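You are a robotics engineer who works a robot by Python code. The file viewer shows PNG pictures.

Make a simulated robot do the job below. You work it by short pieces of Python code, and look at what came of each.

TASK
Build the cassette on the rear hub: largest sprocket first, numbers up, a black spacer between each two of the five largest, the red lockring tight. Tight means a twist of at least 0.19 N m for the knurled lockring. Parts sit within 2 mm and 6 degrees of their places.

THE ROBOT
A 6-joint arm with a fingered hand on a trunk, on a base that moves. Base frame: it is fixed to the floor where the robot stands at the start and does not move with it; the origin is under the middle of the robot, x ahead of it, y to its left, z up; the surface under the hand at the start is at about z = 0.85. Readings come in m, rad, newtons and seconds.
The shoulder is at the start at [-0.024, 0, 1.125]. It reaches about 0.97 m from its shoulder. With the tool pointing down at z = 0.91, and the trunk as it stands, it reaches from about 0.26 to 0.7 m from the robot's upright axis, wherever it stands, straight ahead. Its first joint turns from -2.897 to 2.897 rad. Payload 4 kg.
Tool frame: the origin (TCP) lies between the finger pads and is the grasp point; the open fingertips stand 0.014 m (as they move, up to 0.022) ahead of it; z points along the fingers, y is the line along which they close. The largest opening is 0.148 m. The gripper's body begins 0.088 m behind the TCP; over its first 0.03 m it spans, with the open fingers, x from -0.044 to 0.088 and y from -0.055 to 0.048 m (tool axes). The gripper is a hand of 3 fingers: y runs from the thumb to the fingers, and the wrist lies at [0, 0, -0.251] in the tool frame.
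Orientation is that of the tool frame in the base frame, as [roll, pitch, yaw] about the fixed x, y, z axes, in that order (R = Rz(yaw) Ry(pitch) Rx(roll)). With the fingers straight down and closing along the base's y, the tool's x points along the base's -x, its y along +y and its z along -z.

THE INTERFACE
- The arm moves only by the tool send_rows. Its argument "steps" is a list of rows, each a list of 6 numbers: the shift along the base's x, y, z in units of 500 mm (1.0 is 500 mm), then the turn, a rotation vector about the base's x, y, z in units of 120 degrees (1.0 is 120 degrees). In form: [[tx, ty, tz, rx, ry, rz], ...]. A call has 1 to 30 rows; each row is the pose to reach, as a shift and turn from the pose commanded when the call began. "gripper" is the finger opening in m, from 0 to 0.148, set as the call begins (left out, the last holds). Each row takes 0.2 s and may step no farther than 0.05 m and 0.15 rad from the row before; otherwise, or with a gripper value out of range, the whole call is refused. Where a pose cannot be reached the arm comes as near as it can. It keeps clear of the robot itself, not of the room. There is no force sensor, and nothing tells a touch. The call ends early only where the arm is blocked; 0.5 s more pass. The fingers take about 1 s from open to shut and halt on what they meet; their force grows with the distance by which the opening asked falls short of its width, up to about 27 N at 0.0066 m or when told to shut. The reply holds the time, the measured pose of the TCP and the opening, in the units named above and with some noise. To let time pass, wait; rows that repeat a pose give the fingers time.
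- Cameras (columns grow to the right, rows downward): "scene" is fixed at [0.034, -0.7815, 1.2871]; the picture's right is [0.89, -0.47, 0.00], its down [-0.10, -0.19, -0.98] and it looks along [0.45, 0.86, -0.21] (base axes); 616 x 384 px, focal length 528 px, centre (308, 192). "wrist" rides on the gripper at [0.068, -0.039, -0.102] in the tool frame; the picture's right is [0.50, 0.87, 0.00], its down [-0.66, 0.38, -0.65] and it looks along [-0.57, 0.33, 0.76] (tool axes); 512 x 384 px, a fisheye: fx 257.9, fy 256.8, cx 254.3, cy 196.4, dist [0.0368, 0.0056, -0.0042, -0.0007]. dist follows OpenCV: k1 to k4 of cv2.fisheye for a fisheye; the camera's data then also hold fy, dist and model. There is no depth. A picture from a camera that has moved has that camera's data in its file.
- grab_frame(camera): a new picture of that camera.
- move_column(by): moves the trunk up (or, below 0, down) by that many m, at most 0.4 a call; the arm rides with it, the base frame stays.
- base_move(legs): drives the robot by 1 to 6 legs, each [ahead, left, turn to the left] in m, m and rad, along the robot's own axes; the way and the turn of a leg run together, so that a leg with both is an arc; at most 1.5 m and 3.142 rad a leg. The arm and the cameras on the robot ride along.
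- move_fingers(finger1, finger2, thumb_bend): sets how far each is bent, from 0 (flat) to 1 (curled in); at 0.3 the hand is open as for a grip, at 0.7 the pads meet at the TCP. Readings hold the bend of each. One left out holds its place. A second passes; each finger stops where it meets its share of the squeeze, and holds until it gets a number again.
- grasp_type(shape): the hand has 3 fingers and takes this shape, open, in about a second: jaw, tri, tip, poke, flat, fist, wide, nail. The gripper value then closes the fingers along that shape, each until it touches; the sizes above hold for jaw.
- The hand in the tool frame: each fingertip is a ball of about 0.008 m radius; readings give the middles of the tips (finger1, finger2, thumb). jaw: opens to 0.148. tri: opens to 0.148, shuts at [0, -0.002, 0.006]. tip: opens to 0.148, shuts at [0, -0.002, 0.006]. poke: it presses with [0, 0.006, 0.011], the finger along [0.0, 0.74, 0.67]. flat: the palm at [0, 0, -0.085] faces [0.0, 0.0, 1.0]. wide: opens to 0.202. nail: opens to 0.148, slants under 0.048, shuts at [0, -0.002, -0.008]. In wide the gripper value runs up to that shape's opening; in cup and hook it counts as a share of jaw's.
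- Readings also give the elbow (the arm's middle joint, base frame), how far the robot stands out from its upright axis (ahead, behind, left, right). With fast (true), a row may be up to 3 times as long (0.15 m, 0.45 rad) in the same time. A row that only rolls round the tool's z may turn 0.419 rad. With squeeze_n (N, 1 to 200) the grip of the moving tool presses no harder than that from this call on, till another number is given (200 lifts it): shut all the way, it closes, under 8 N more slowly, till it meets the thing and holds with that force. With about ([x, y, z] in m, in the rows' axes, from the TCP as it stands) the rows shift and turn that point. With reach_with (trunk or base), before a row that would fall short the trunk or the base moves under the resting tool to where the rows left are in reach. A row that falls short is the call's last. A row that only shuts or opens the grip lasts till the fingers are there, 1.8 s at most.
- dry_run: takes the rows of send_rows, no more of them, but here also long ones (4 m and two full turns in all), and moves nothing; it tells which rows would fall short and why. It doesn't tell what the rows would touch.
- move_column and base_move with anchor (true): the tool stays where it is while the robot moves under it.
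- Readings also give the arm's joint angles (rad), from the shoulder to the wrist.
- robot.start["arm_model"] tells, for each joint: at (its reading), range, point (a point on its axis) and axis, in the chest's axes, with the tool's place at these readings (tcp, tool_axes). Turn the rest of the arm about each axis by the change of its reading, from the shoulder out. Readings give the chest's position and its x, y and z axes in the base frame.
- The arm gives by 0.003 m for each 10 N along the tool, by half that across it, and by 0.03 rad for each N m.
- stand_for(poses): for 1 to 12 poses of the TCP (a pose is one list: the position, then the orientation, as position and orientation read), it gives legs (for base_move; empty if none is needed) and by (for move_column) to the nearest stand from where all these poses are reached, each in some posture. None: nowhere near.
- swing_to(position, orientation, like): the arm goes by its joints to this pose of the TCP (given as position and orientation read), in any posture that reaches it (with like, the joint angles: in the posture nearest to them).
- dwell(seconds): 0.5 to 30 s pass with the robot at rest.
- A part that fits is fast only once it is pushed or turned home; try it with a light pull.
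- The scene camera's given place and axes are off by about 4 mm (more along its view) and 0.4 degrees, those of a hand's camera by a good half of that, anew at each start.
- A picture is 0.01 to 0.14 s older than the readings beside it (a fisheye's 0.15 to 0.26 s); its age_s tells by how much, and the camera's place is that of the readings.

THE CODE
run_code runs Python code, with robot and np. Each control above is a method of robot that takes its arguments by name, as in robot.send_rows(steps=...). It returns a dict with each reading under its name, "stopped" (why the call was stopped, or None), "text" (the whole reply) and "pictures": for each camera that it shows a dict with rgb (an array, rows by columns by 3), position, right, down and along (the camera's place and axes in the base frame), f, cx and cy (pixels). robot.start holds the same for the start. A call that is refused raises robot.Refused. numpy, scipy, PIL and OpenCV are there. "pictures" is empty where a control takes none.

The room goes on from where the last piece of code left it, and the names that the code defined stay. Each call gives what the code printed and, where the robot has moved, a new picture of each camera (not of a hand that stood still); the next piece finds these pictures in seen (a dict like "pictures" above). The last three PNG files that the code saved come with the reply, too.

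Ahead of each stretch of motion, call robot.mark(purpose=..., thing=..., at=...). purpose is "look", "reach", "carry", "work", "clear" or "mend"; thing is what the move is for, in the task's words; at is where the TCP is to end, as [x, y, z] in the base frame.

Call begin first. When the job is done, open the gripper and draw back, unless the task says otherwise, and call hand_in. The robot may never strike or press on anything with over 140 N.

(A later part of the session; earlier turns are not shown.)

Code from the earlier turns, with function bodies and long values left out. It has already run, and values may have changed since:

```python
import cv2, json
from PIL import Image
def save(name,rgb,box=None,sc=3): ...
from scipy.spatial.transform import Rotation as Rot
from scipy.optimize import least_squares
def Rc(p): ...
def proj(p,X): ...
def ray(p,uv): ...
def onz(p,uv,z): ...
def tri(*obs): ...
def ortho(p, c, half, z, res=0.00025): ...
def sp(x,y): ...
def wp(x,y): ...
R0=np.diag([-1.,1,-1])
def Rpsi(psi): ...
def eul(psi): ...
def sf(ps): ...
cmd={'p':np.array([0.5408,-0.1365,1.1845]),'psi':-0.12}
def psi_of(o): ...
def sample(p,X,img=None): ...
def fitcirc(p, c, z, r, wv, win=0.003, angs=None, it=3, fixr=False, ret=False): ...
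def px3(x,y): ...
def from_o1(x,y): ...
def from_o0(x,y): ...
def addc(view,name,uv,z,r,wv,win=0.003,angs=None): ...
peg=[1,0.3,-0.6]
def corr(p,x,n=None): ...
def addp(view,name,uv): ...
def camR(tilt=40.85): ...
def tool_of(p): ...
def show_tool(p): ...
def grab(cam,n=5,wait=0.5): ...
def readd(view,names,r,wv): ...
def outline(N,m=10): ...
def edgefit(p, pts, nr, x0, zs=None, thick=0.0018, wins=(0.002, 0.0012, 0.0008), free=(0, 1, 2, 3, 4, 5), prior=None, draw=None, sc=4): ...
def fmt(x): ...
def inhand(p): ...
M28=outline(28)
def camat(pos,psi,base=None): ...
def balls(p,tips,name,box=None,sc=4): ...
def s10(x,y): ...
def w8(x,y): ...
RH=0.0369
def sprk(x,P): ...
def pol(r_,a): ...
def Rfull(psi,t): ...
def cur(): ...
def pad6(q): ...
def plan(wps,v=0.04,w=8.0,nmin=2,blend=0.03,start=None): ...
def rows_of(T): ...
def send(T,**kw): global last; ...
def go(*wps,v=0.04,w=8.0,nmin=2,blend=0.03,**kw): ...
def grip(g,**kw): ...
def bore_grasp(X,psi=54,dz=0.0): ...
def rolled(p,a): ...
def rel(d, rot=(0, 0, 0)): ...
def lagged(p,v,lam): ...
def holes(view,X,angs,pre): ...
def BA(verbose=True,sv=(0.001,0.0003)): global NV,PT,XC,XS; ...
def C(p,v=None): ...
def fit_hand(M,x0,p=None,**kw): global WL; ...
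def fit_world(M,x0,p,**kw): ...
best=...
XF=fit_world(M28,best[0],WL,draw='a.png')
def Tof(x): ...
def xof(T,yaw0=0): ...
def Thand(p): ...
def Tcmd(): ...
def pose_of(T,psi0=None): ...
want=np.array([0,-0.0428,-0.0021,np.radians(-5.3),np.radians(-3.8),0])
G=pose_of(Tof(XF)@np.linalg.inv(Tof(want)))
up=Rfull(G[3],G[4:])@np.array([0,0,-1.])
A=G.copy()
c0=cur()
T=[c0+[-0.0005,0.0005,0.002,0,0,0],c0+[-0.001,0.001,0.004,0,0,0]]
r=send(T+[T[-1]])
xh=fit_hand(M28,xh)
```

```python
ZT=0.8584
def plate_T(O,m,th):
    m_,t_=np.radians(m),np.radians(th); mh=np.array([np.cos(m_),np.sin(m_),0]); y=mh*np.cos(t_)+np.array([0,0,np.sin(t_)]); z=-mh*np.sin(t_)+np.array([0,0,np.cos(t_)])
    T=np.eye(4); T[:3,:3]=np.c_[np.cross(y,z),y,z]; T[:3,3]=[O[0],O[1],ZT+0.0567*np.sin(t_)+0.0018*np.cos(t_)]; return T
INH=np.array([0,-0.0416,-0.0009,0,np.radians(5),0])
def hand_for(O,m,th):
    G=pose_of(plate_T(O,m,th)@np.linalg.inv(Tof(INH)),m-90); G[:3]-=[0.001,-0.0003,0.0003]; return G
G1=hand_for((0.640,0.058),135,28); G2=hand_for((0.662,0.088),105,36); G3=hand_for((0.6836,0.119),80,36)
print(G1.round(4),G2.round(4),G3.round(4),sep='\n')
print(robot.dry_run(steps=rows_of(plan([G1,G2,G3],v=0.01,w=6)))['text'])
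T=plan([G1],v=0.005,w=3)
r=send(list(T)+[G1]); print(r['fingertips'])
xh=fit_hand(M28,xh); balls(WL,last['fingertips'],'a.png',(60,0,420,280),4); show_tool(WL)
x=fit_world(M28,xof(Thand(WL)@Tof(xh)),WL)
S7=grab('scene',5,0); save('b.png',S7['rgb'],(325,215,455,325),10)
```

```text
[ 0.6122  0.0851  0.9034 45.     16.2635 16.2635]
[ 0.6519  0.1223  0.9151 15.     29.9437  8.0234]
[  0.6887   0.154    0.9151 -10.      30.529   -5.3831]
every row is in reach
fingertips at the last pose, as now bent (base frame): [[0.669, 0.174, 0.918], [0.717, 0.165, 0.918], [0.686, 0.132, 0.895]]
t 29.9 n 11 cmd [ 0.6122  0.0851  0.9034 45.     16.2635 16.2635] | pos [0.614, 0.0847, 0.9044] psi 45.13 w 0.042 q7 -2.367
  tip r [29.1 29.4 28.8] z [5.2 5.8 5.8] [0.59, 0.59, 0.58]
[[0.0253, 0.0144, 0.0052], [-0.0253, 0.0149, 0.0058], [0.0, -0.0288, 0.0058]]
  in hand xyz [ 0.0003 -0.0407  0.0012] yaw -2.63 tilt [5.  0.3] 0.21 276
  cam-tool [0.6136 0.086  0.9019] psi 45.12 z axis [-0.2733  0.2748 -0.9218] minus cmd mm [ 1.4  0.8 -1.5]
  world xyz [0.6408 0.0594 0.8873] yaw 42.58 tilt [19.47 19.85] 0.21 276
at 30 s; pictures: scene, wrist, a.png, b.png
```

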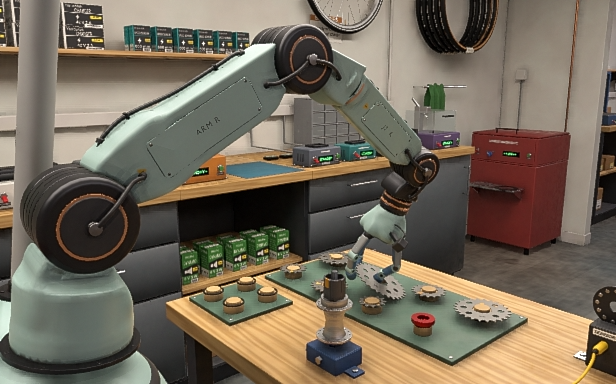

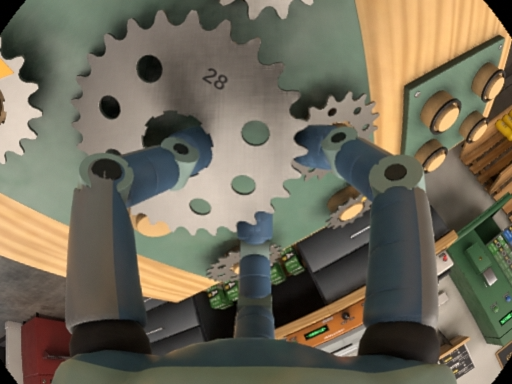

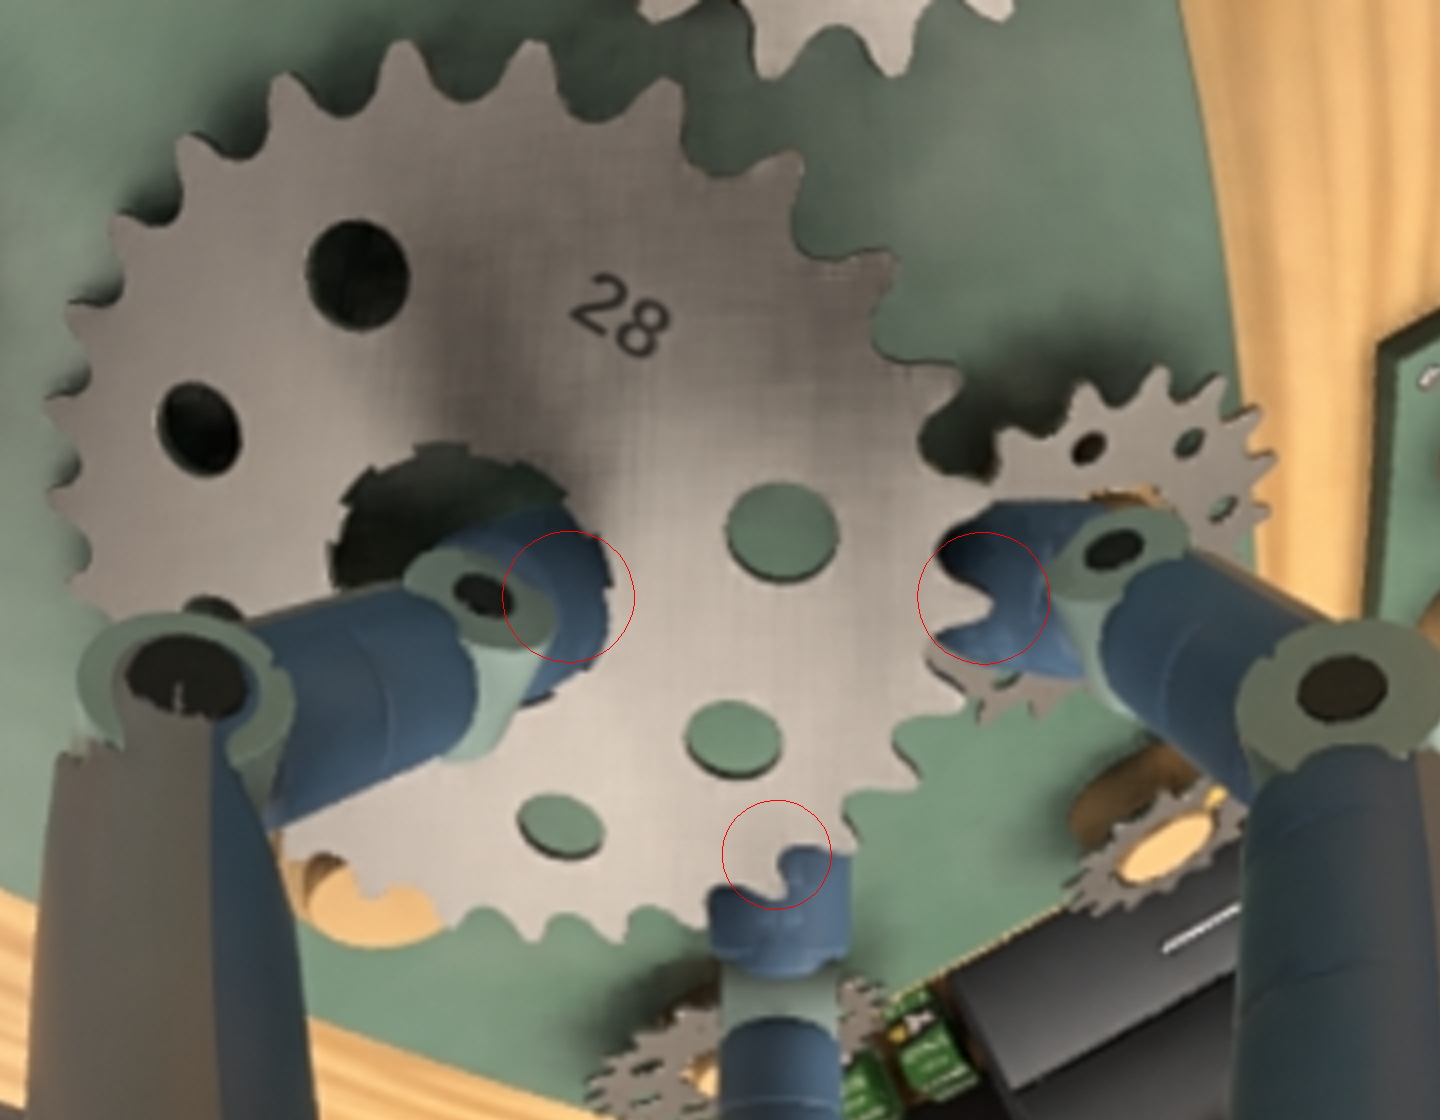

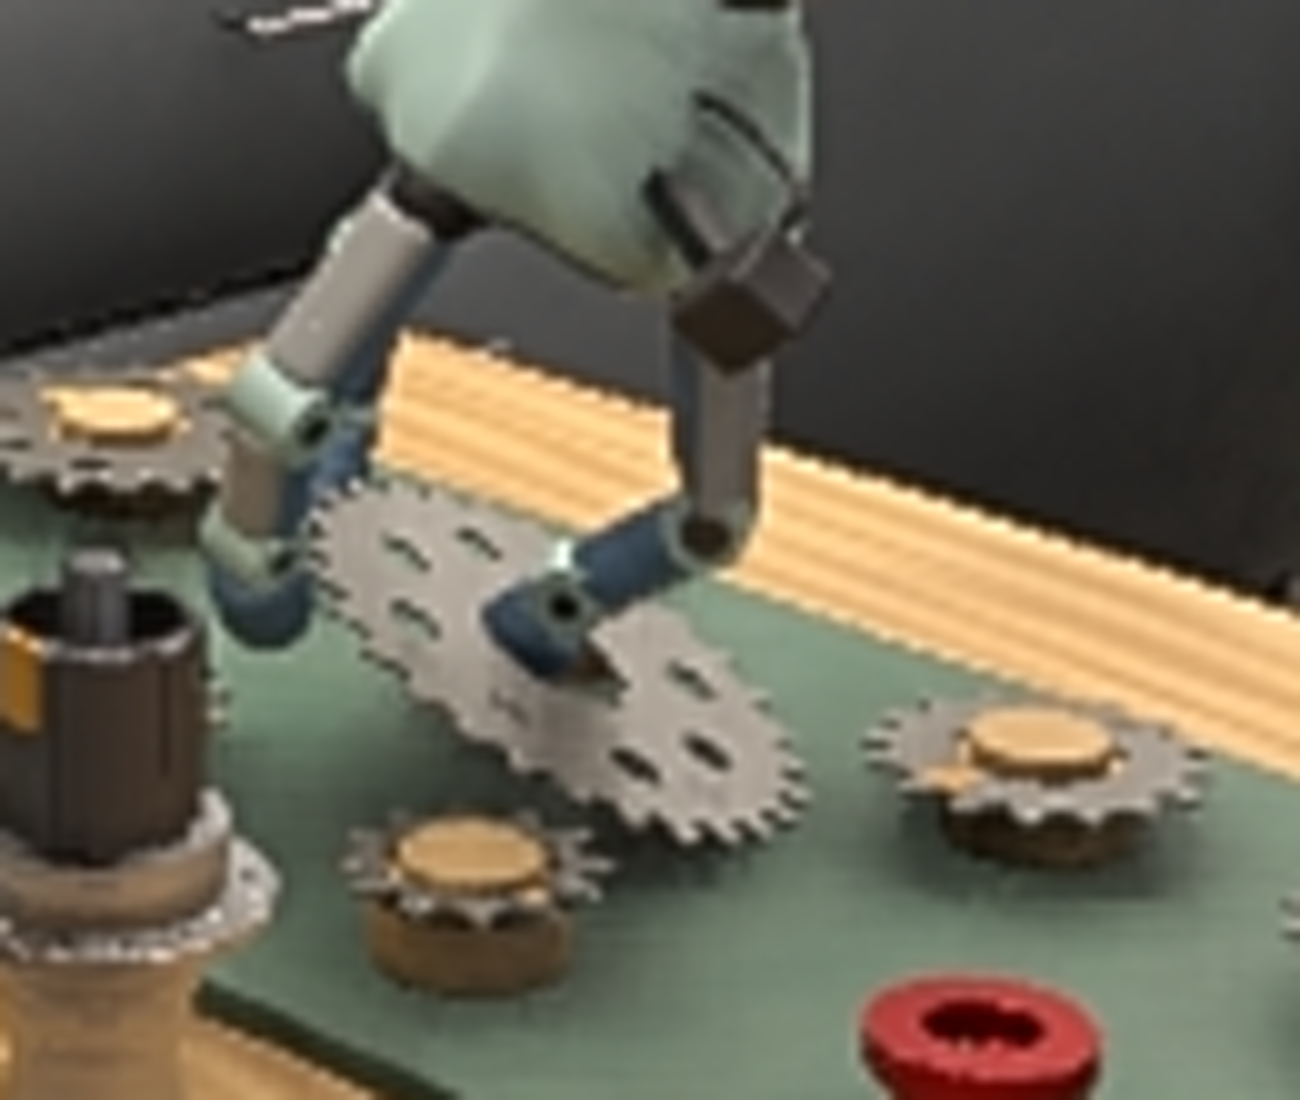

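```python
INH=np.array([0,-0.0408,0.0008,0,np.radians(5),0])
G2=hand_for((0.662,0.088),105,38); G3=hand_for((0.683,0.115),80,38)
T=plan([G2,G3],v=0.008,w=4.5,blend=0.02)
r=send(list(T)+[G3]*2); print(r['fingertips'])
xh=fit_hand(M28,xh); balls(WL,last['fingertips'],'a.png',(60,0,420,280),4); show_tool(WL)
x=fit_world(M28,xof(Thand(WL)@Tof(xh)),WL)
S7=grab('scene',5,0); save('b.png',S7['rgb'],(325,215,455,325),10)
```

```text
t 33.7 n 18 cmd [  0.688    0.1494   0.916  -10.      32.4987  -5.7304] | pos [0.6898, 0.1489, 0.916] psi -10.12 w 0.0416 q7 -1.77
  tip r [29.4 28.2 28.8] z [5.8 5.9 5.8] [0.59, 0.59, 0.59]
[[0.0253, 0.0149, 0.0058], [-0.0245, 0.0139, 0.0059], [0.0, -0.0288, 0.0058]]
  in hand xyz [-0.0003 -0.0411  0.0023] yaw -3.82 tilt [ 3.45 -1.06] 0.21 281
  cam-tool [0.6897 0.1491 0.915 ] psi -10.11 z axis [ 0.094   0.5318 -0.8416] minus cmd mm [ 1.7 -0.3 -1. ]
  world xyz [0.6831 0.1139 0.8947] yaw -14.26 tilt [35.39 -7.41] 0.21 281
at 34 s; pictures: scene, wrist, a.png, b.png
```

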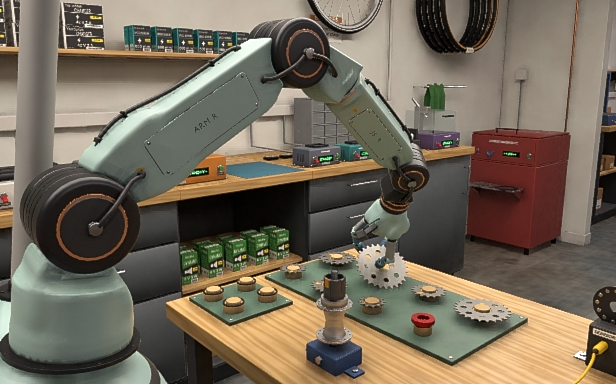

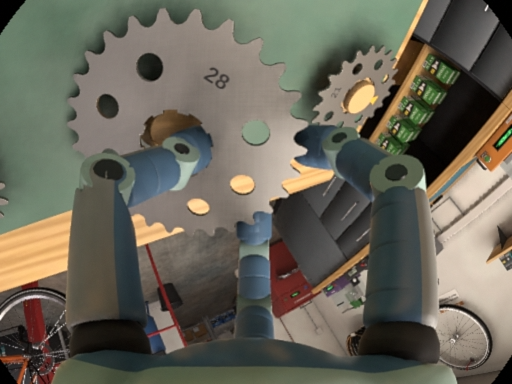

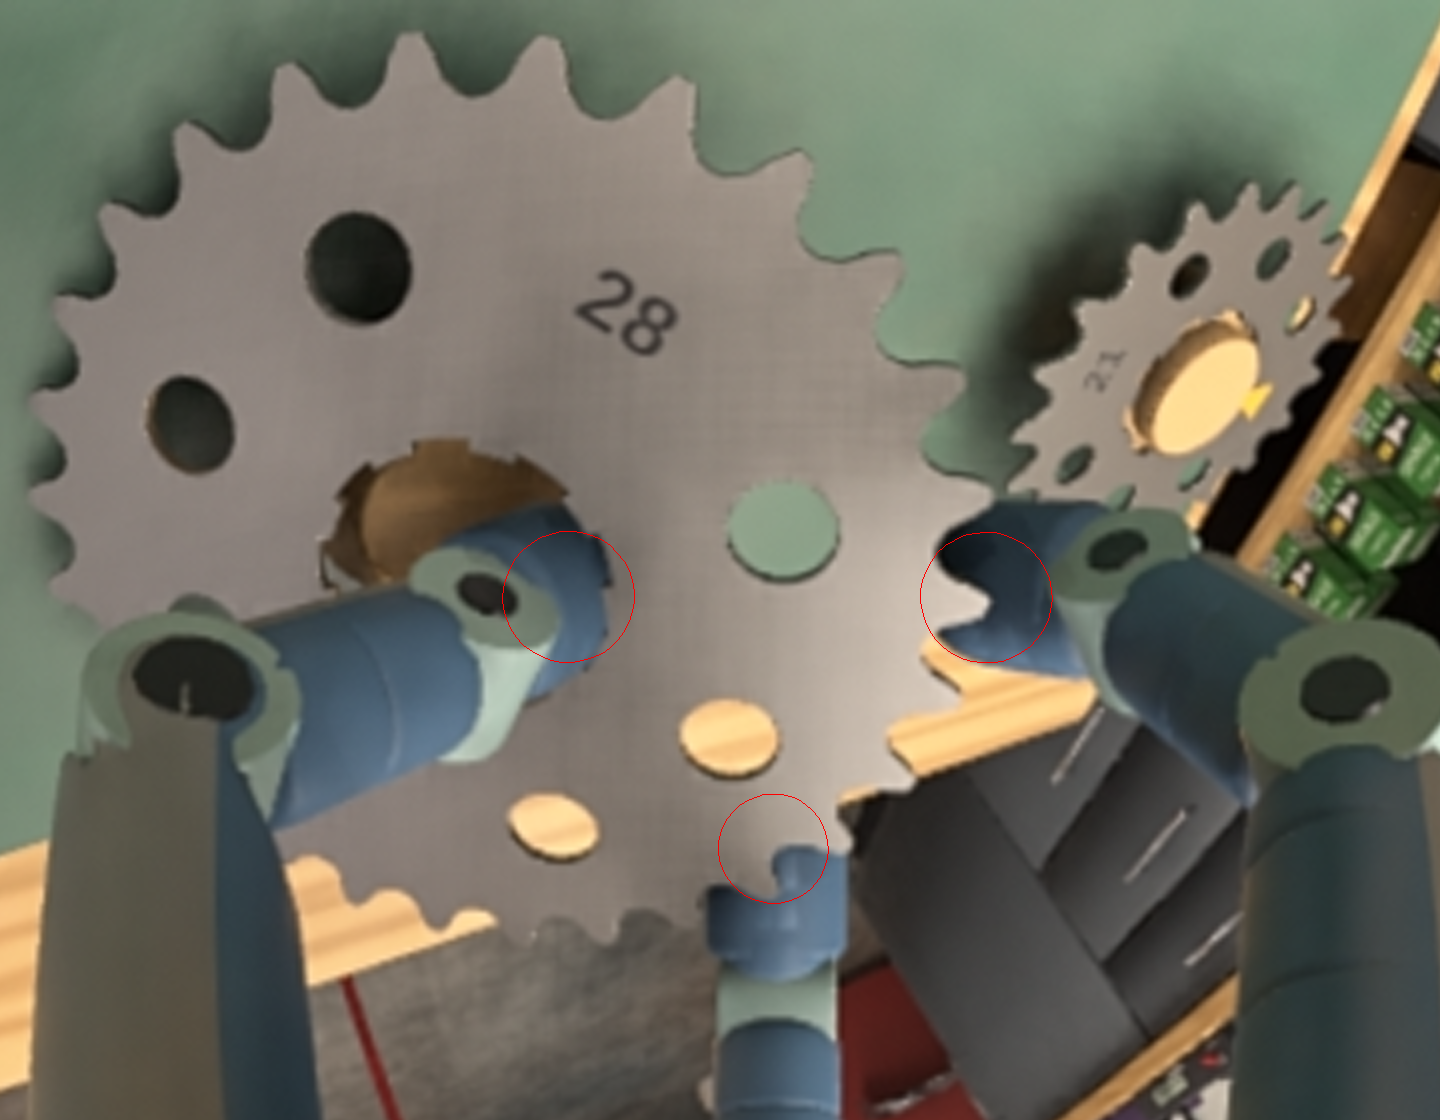

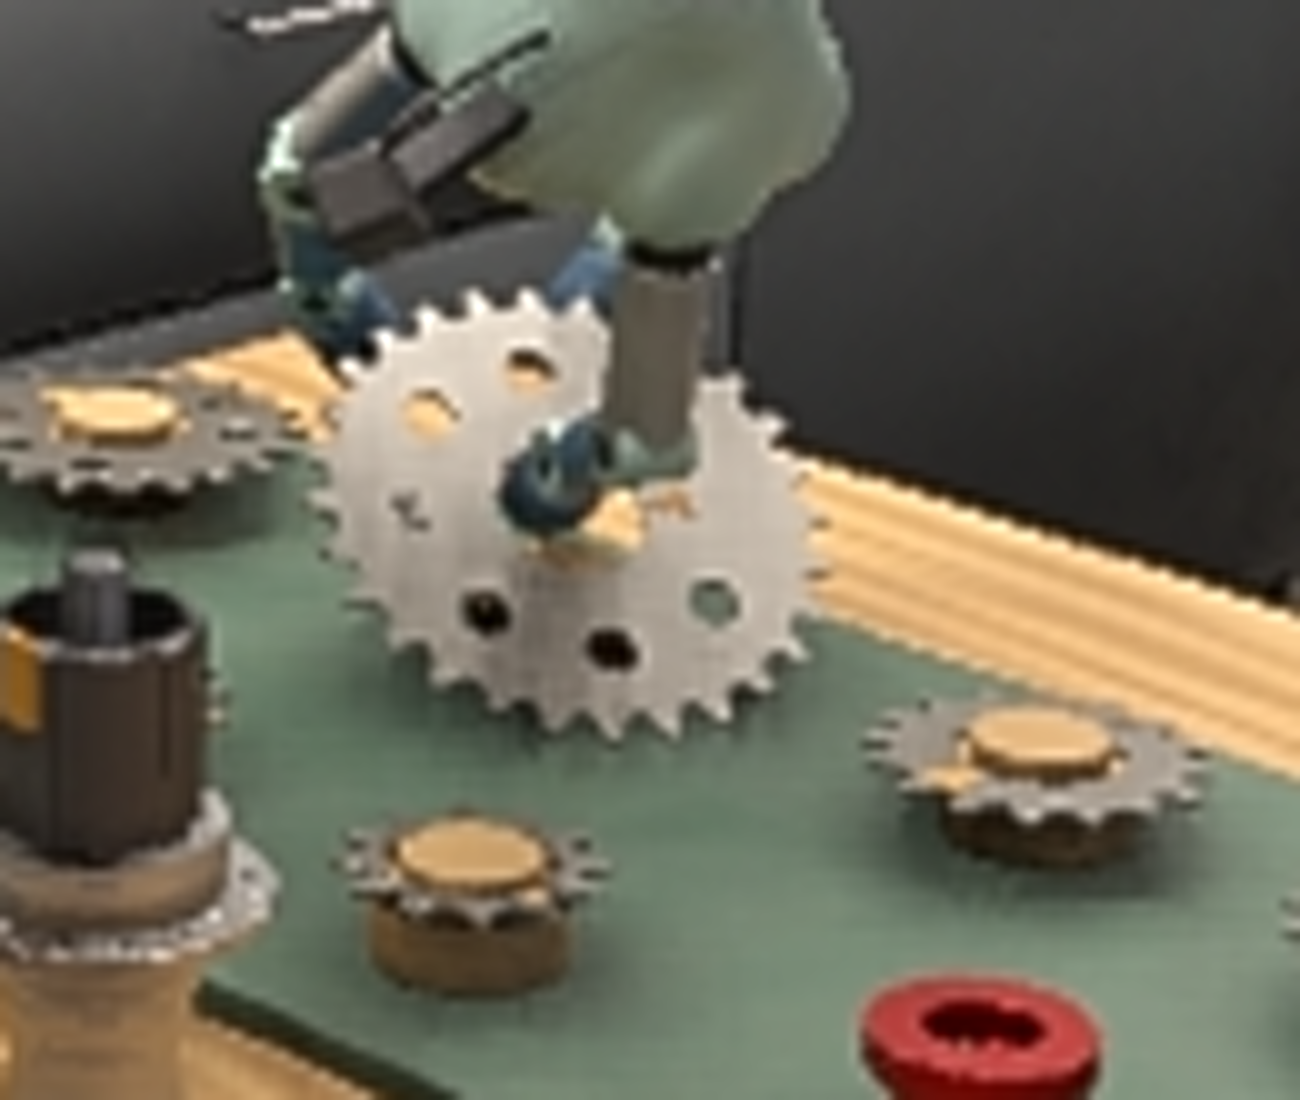

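```python
def overlay(p,curves,name,box,sc=8):
    im=cv2.resize(p['rgb'][box[1]:box[3],box[0]:box[2]],None,fx=sc,fy=sc,interpolation=cv2.INTER_CUBIC)
    for X,col in curves:
        for u in (proj(p,X)-box[:2]+.5)*sc: cv2.circle(im,(int(u[0]),int(u[1])),1,col,-1)
    Image.fromarray(im).save(name)
a=np.linspace(0,2*np.pi,90); circ=np.c_[np.cos(a),np.sin(a),0*a]
PEG=np.array([0.6835,0.1197,0.8795])
cs=[(PEG+0.014*circ,(255,0,0)),(PEG-[0,0,0.0055]+0.019*circ,(0,255,255))]
overlay(C(WL),cs,'a.png',np.array([125,90,235,190]),10)
overlay(corr(S7,XS),cs+[(sprk(x,0.0567*circ),(0,255,0))],'b.png',np.array([350,235,415,295]),16)
```

```text
at 34 s; pictures: a.png, b.png
```

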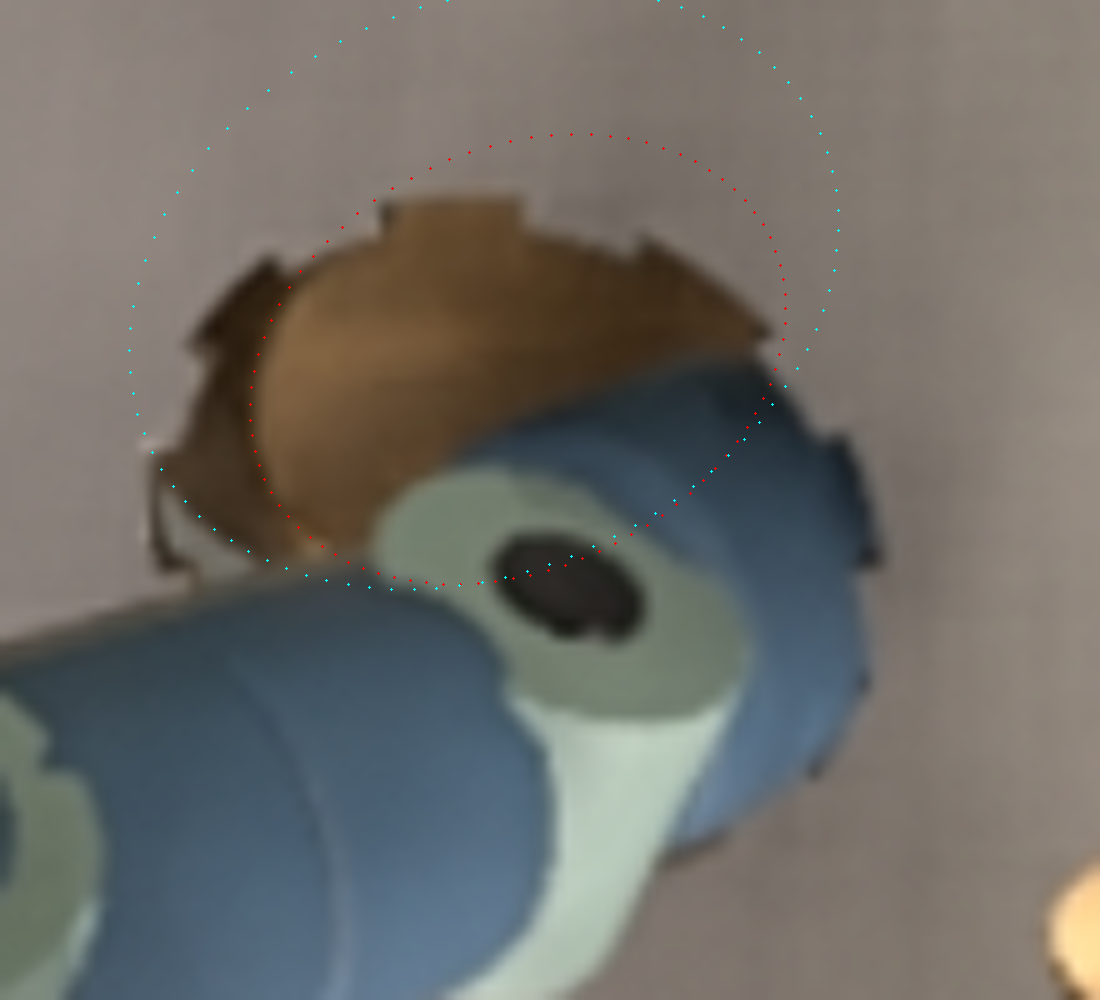

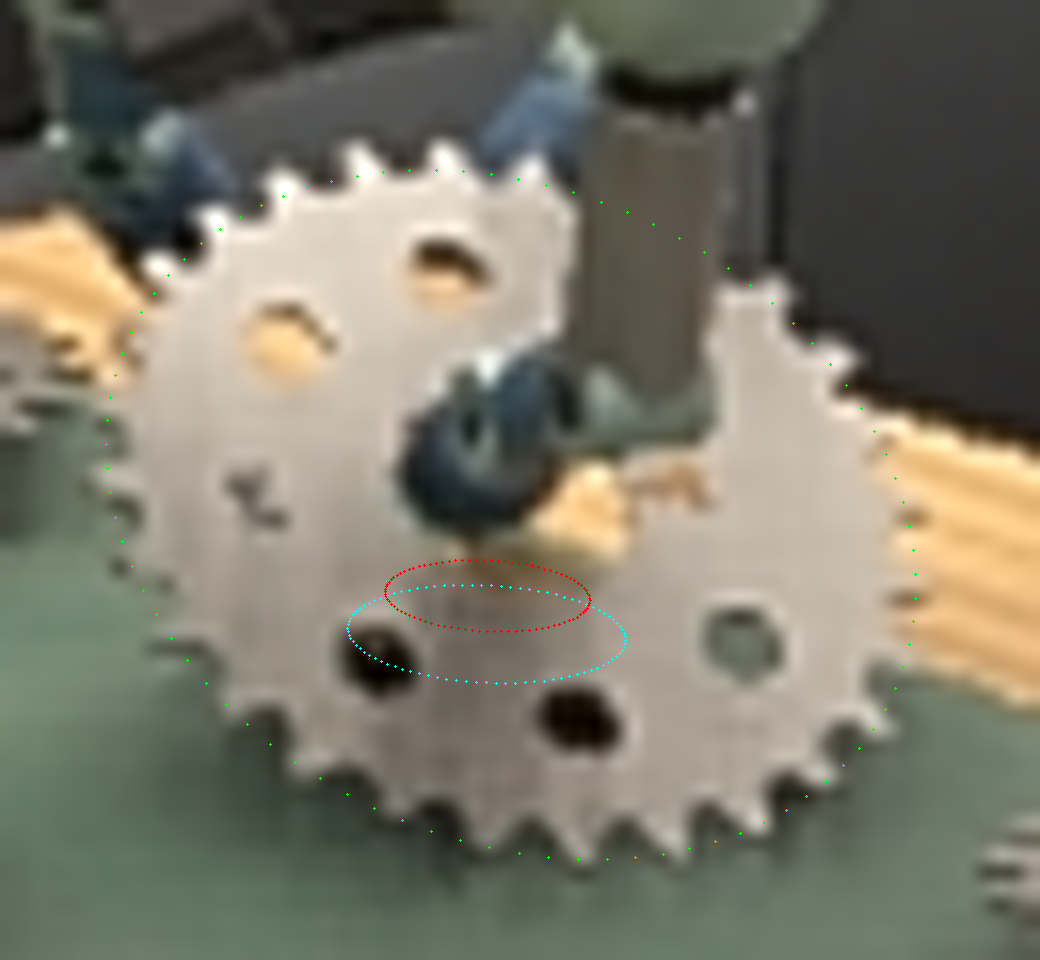

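```python
c0=cur(); nrm=Tof(x)[:3,2]; d=nrm*0.6+np.array([0,0,0.5]); d/=np.linalg.norm(d)
T=[c0+np.r_[d*s_,0,0,0] for s_ in(0.001,0.004,0.011,0.022)]
T+=list(plan([(0.6835,0.1197,0.935,-40,0,0)],v=0.02,w=8,start=T[-1]))
r=send(T+[T[-1]],gripper=0.062)
WL=grab('wrist',4,0); show_tool(WL); save('a.png',WL['rgb'],None,2)
S7=grab('scene',5,0); save('b.png',S7['rgb'],(325,215,455,325),10)
```

```text
t 37.1 n 13 cmd [  0.6835   0.1197   0.935  -40.       0.      -0.    ] | pos [0.6839, 0.1186, 0.9359] psi -40.14 w 0.0616 q7 -0.515
  tip r [39.9 37.7 39.2] z [6.6 5.7 5.2] [0.53, 0.53, 0.53]
  cam-tool [0.6838 0.1198 0.9344] psi -40.1 z axis [ 0.0015 -0.0026 -1.    ] minus cmd mm [ 0.3  0.1 -0.6]
at 37 s; pictures: scene, wrist, a.png, b.png
```

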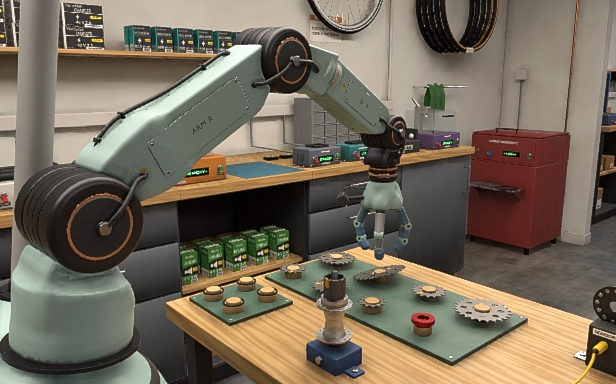

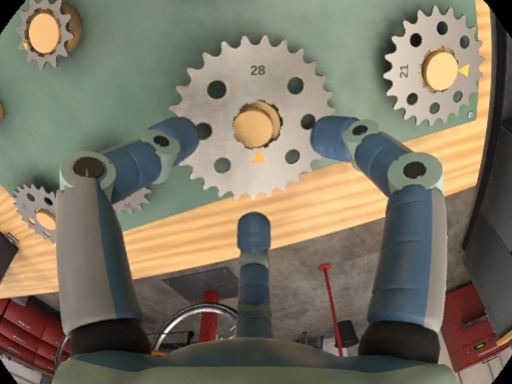

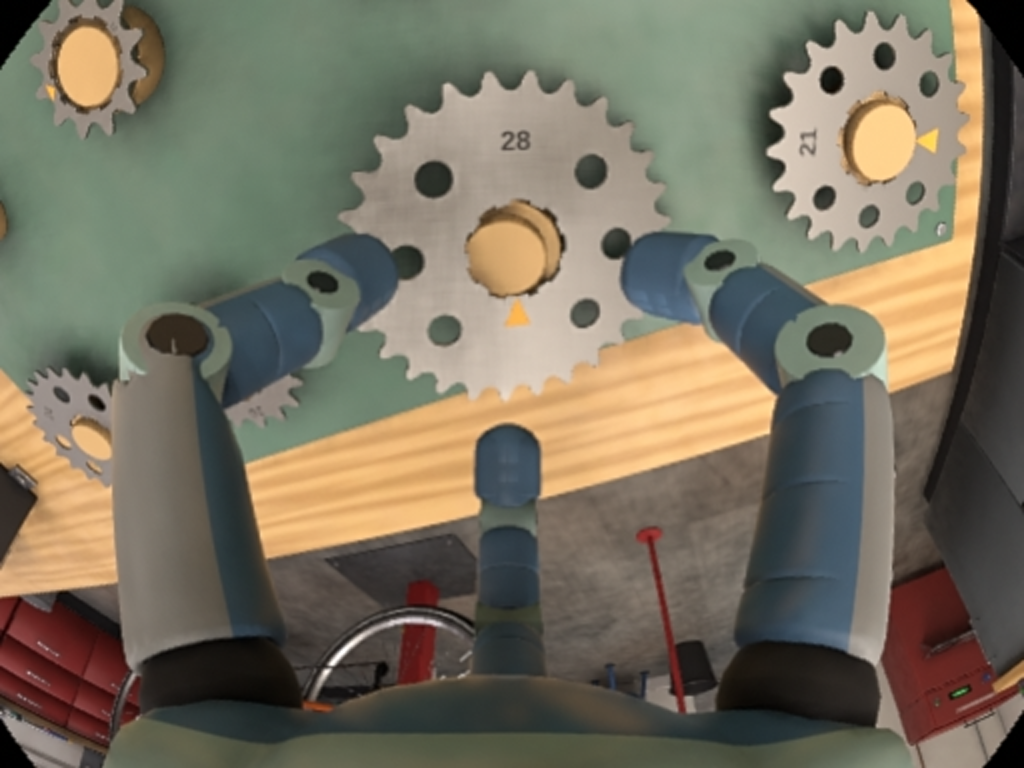

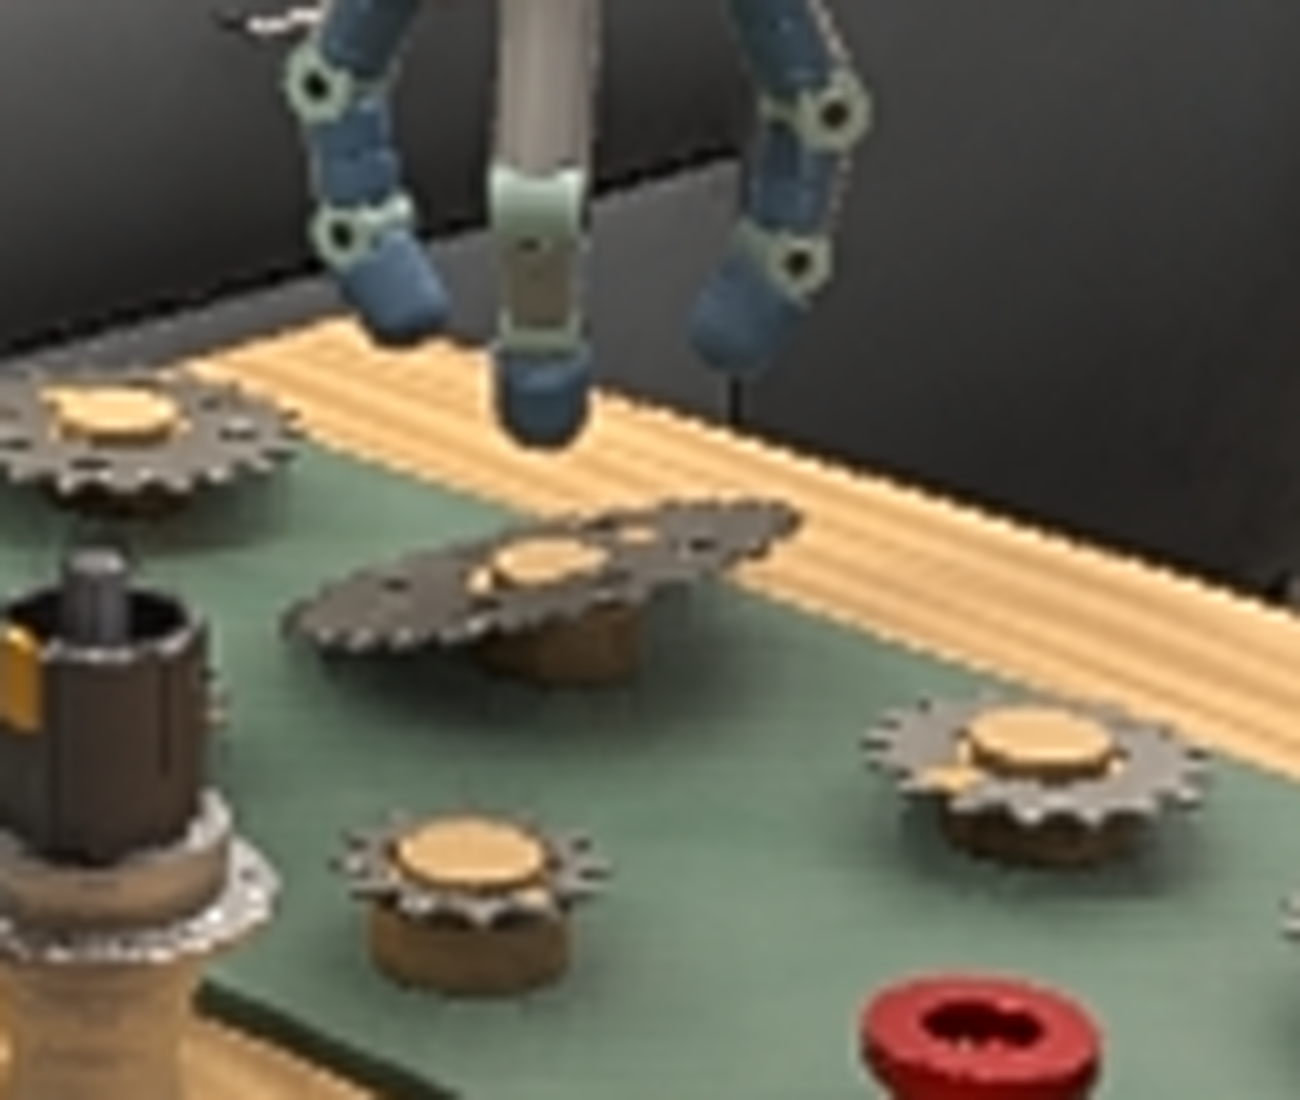

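```python
def p2(x,y): return np.array([(x+.5)/2-.5,(y+.5)/2-.5])
wo=[(pol(0,0),p2(514,249)),(pol(0.0236,0),p2(517,316)),(pol(RH,45),p2(584,313)),(pol(RH,90),p2(617,244)),(pol(RH,135),p2(591,171)),(pol(RH,-45),p2(445,330)),(pol(RH,-90),p2(405,263)),(pol(RH,-135),p2(434,179))]
f=least_squares(lambda x:np.ravel([proj(C(WL),sprk(x,P))-u for P,u in wo]),[0.68,0.12,0.875,-0.15,-0.2,-0.1],x_scale=[.01,.01,.01,.1,.1,.1]); print(fmt(f.x),f.fun.round(1))
XF=fit_world(M28,f.x+[0,0,0,np.radians(1.3),0,0],WL,draw='a.png')
n_=Tof(XF)[:3,2]; print('down dir',np.degrees(np.arctan2(n_[1],n_[0])),'tilt',np.degrees(np.arccos(n_[2])),'low edge',XF[2]-0.0018-0.0567*np.sin(np.arccos(n_[2])))
print(fitcirc(C(WL),PEG,0.8795,0.014,peg,0.002))
Image.fromarray(ortho(C(WL),PEG,0.03,0.8765,0.00006)).save('c.png')
```

```text
xyz [0.6818 0.1229 0.8773] yaw -10.21 tilt [-16.53  -6.32] [ 1.   0.8 -0.2 -0.6  0.4  0.1 -0.5 -0.2 -0.   0.1 -0.5  0.2  0.2 -0.4
 -0.5  0. ]
  world xyz [0.6816 0.1231 0.878 ] yaw -8.89 tilt [-17.09  -5.78] 0.14 269
down dir 108.70405425031441 tilt 18.03825589538726 low edge 0.8586530948921257
(array([0.68321406, 0.11878946]), np.float64(0.01363015199927781), np.float64(0.14957258363279513))
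at 37 s; pictures: a.png, c.png
```

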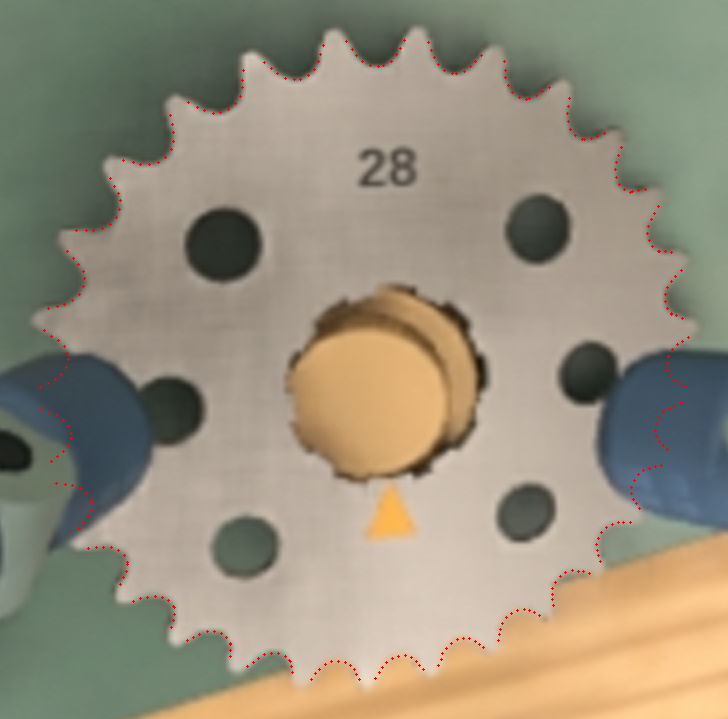

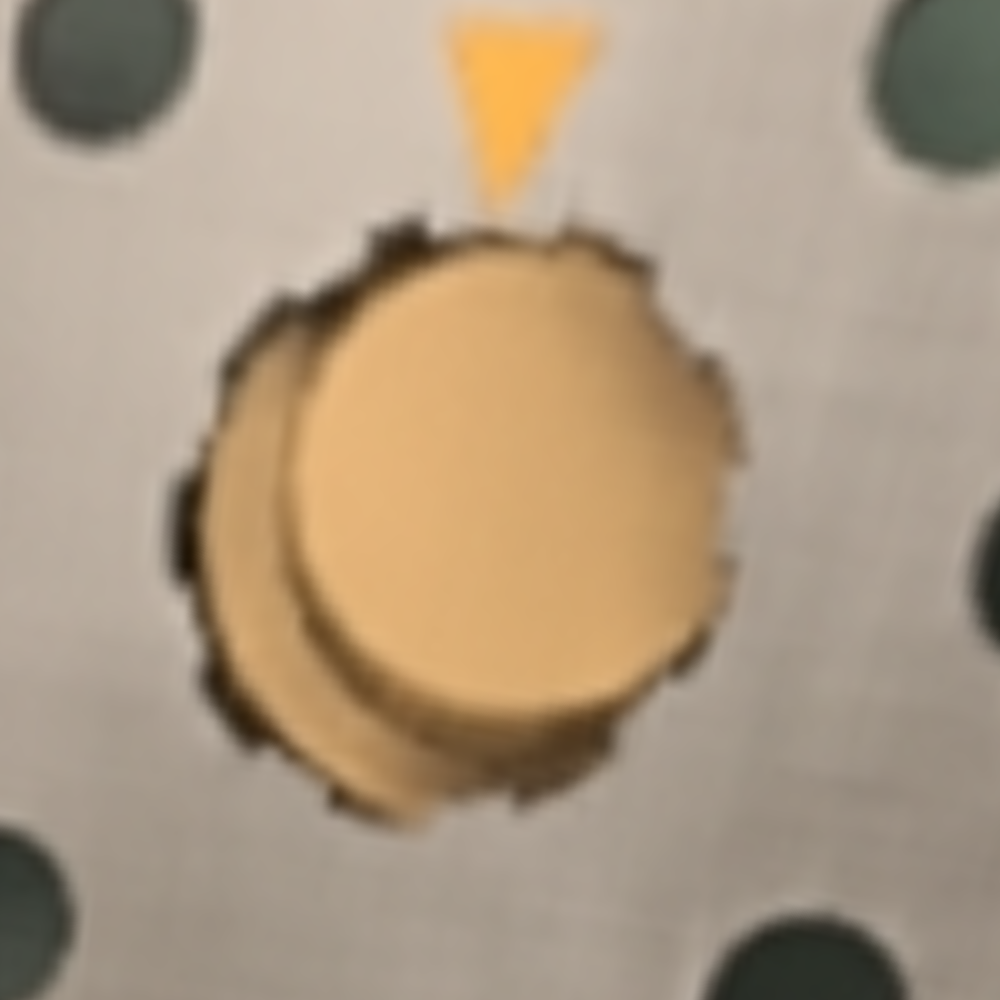

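```python
psi=18.7
want=np.array([0,0,-0.0052,XF[3]-np.radians(psi),np.radians(-0.6),0])
G=pose_of(Tof(XF)@np.linalg.inv(Tof(want)),psi); G[:3]-=[0.001,-0.0002,-0.0002]; print(G)
up=Rfull(G[3],G[4:])@np.array([0,0,-1.]); A=G.copy(); A[:3]+=up*0.03
T=list(plan([A],v=0.02,w=8))[:-1]; T+=[A]+[G+np.r_[up*s_,0,0,0] for s_ in(0.019,0.009,0.003,0,0)]
print(robot.dry_run(steps=rows_of(T))['text'])
robot.mark(purpose='mend',thing='largest sprocket (28), regrip on its peg',at=[float(v) for v in G[:3]])
r=send(T,gripper=0.127)
xh=fit_hand(M28,want); show_tool(WL); balls(WL,last['fingertips'],'a.png',(60,20,450,290),3)
S7=grab('scene',5,0); save('b.png',S7['rgb'],(325,215,455,325),10)
```

```text
[  0.68014908   0.12479283   0.88317137  18.70000673 -16.51728573
  -5.59214099]
every row is in reach
fingertips at the last pose, as now bent (base frame): [[0.643, 0.13, 0.872], [0.708, 0.151, 0.872], [0.693, 0.088, 0.889]]
t 40.3 n 15 cmd [  0.6801   0.1248   0.8832  18.7    -16.5173  -5.5921] | pos [0.6809, 0.1242, 0.8844] psi 18.48 w 0.1274 q7 -1.22
  tip r [70.5 71.8 72.5] z [5.4 5.5 5.9] [0.36, 0.36, 0.36]
  in hand xyz [ 0.0009  0.0011 -0.0063] yaw -26.99 tilt [ 0.11 -0.88] 0.16 281
  cam-tool [0.6803 0.1245 0.8832] psi 18.53 z axis [ 0.0923 -0.2839 -0.9544] minus cmd mm [ 0.2 -0.3  0.1]
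at 40 s; pictures: scene, wrist, a.png, b.png
```

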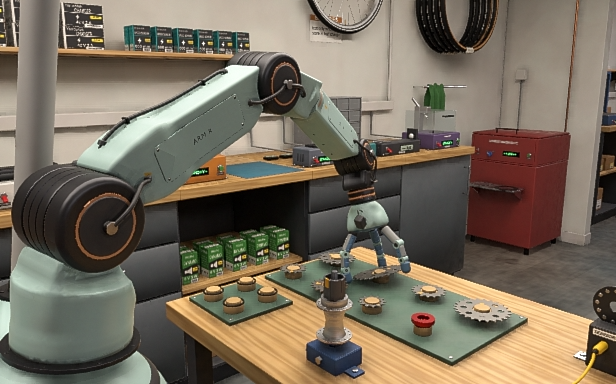

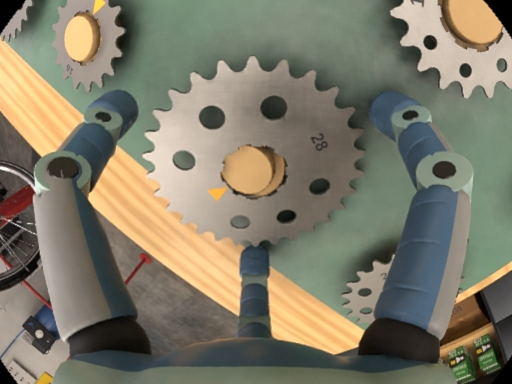

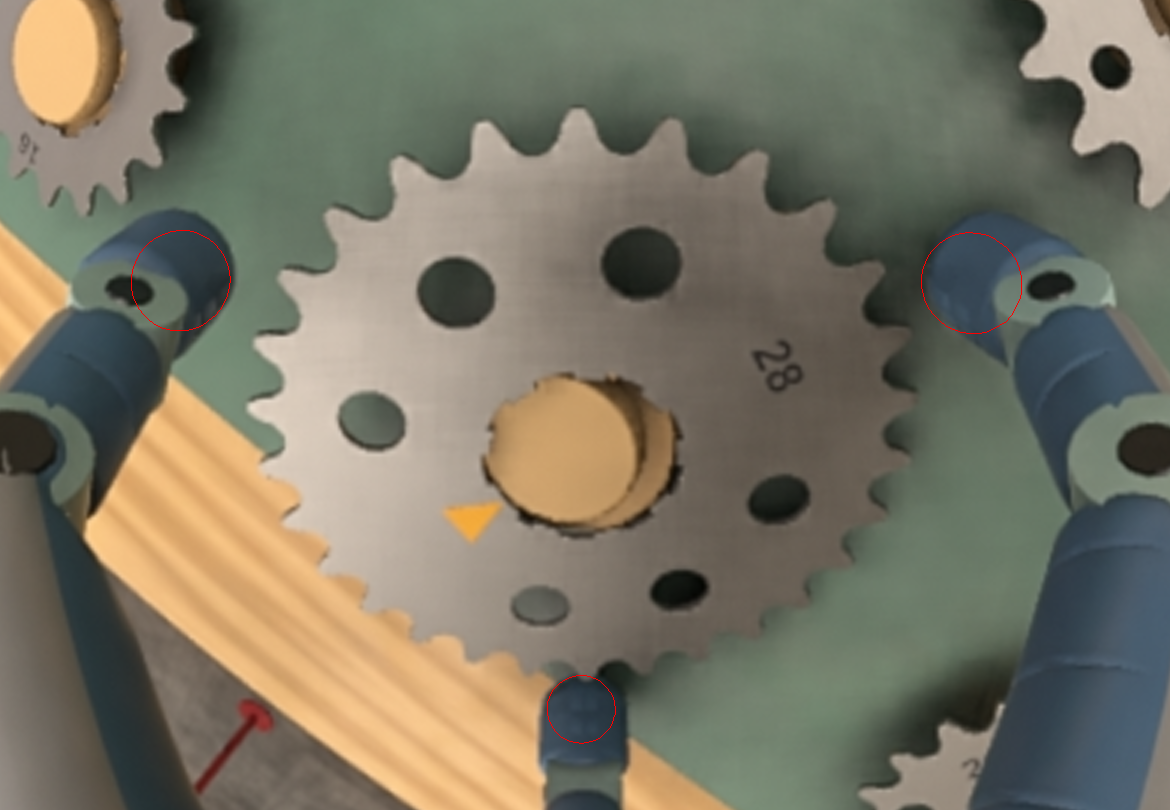

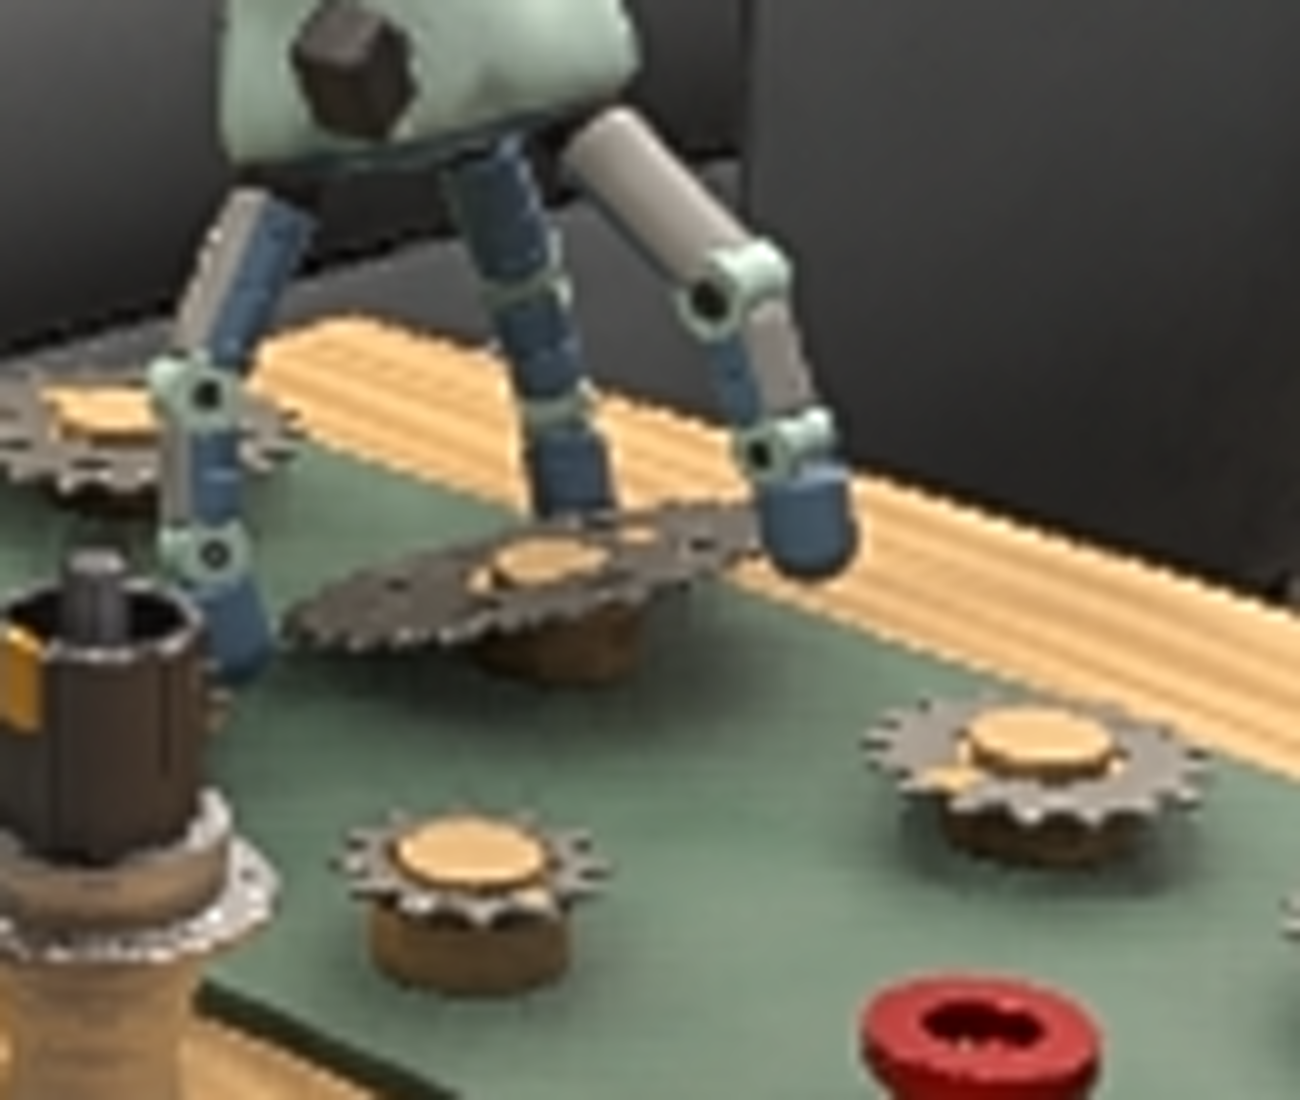

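```python
G=rel((0.0005,0.0007,-0.0014))
r=send([G]*4,gripper=0.109,squeeze_n=10); print(r['fingertips'])
xh=fit_hand(M28,xh); show_tool(WL); balls(WL,last['fingertips'],'a.png',(60,20,450,290),3)
```

```text
t 41.6 n 4 cmd [  0.6805   0.1252   0.8816  18.7    -16.5173  -5.5921] | pos [0.6815, 0.1262, 0.884] psi 18.66 w 0.1141 q7 -1.225
  tip r [63.2 64.3 63.9] z [5.8 6.1 6.9] [0.4, 0.4, 0.39]
[[0.055, 0.0312, 0.0058], [-0.0558, 0.032, 0.0061], [-0.0005, -0.0639, 0.0069]]
  in hand xyz [ 0.0001  0.0001 -0.0052] yaw -27.04 tilt [-0.14 -0.91] 0.18 280
  cam-tool [0.6811 0.1257 0.8821] psi 18.59 z axis [ 0.0903 -0.2799 -0.9558] minus cmd mm [0.5 0.5 0.5]
at 42 s; pictures: scene, wrist, a.png
```

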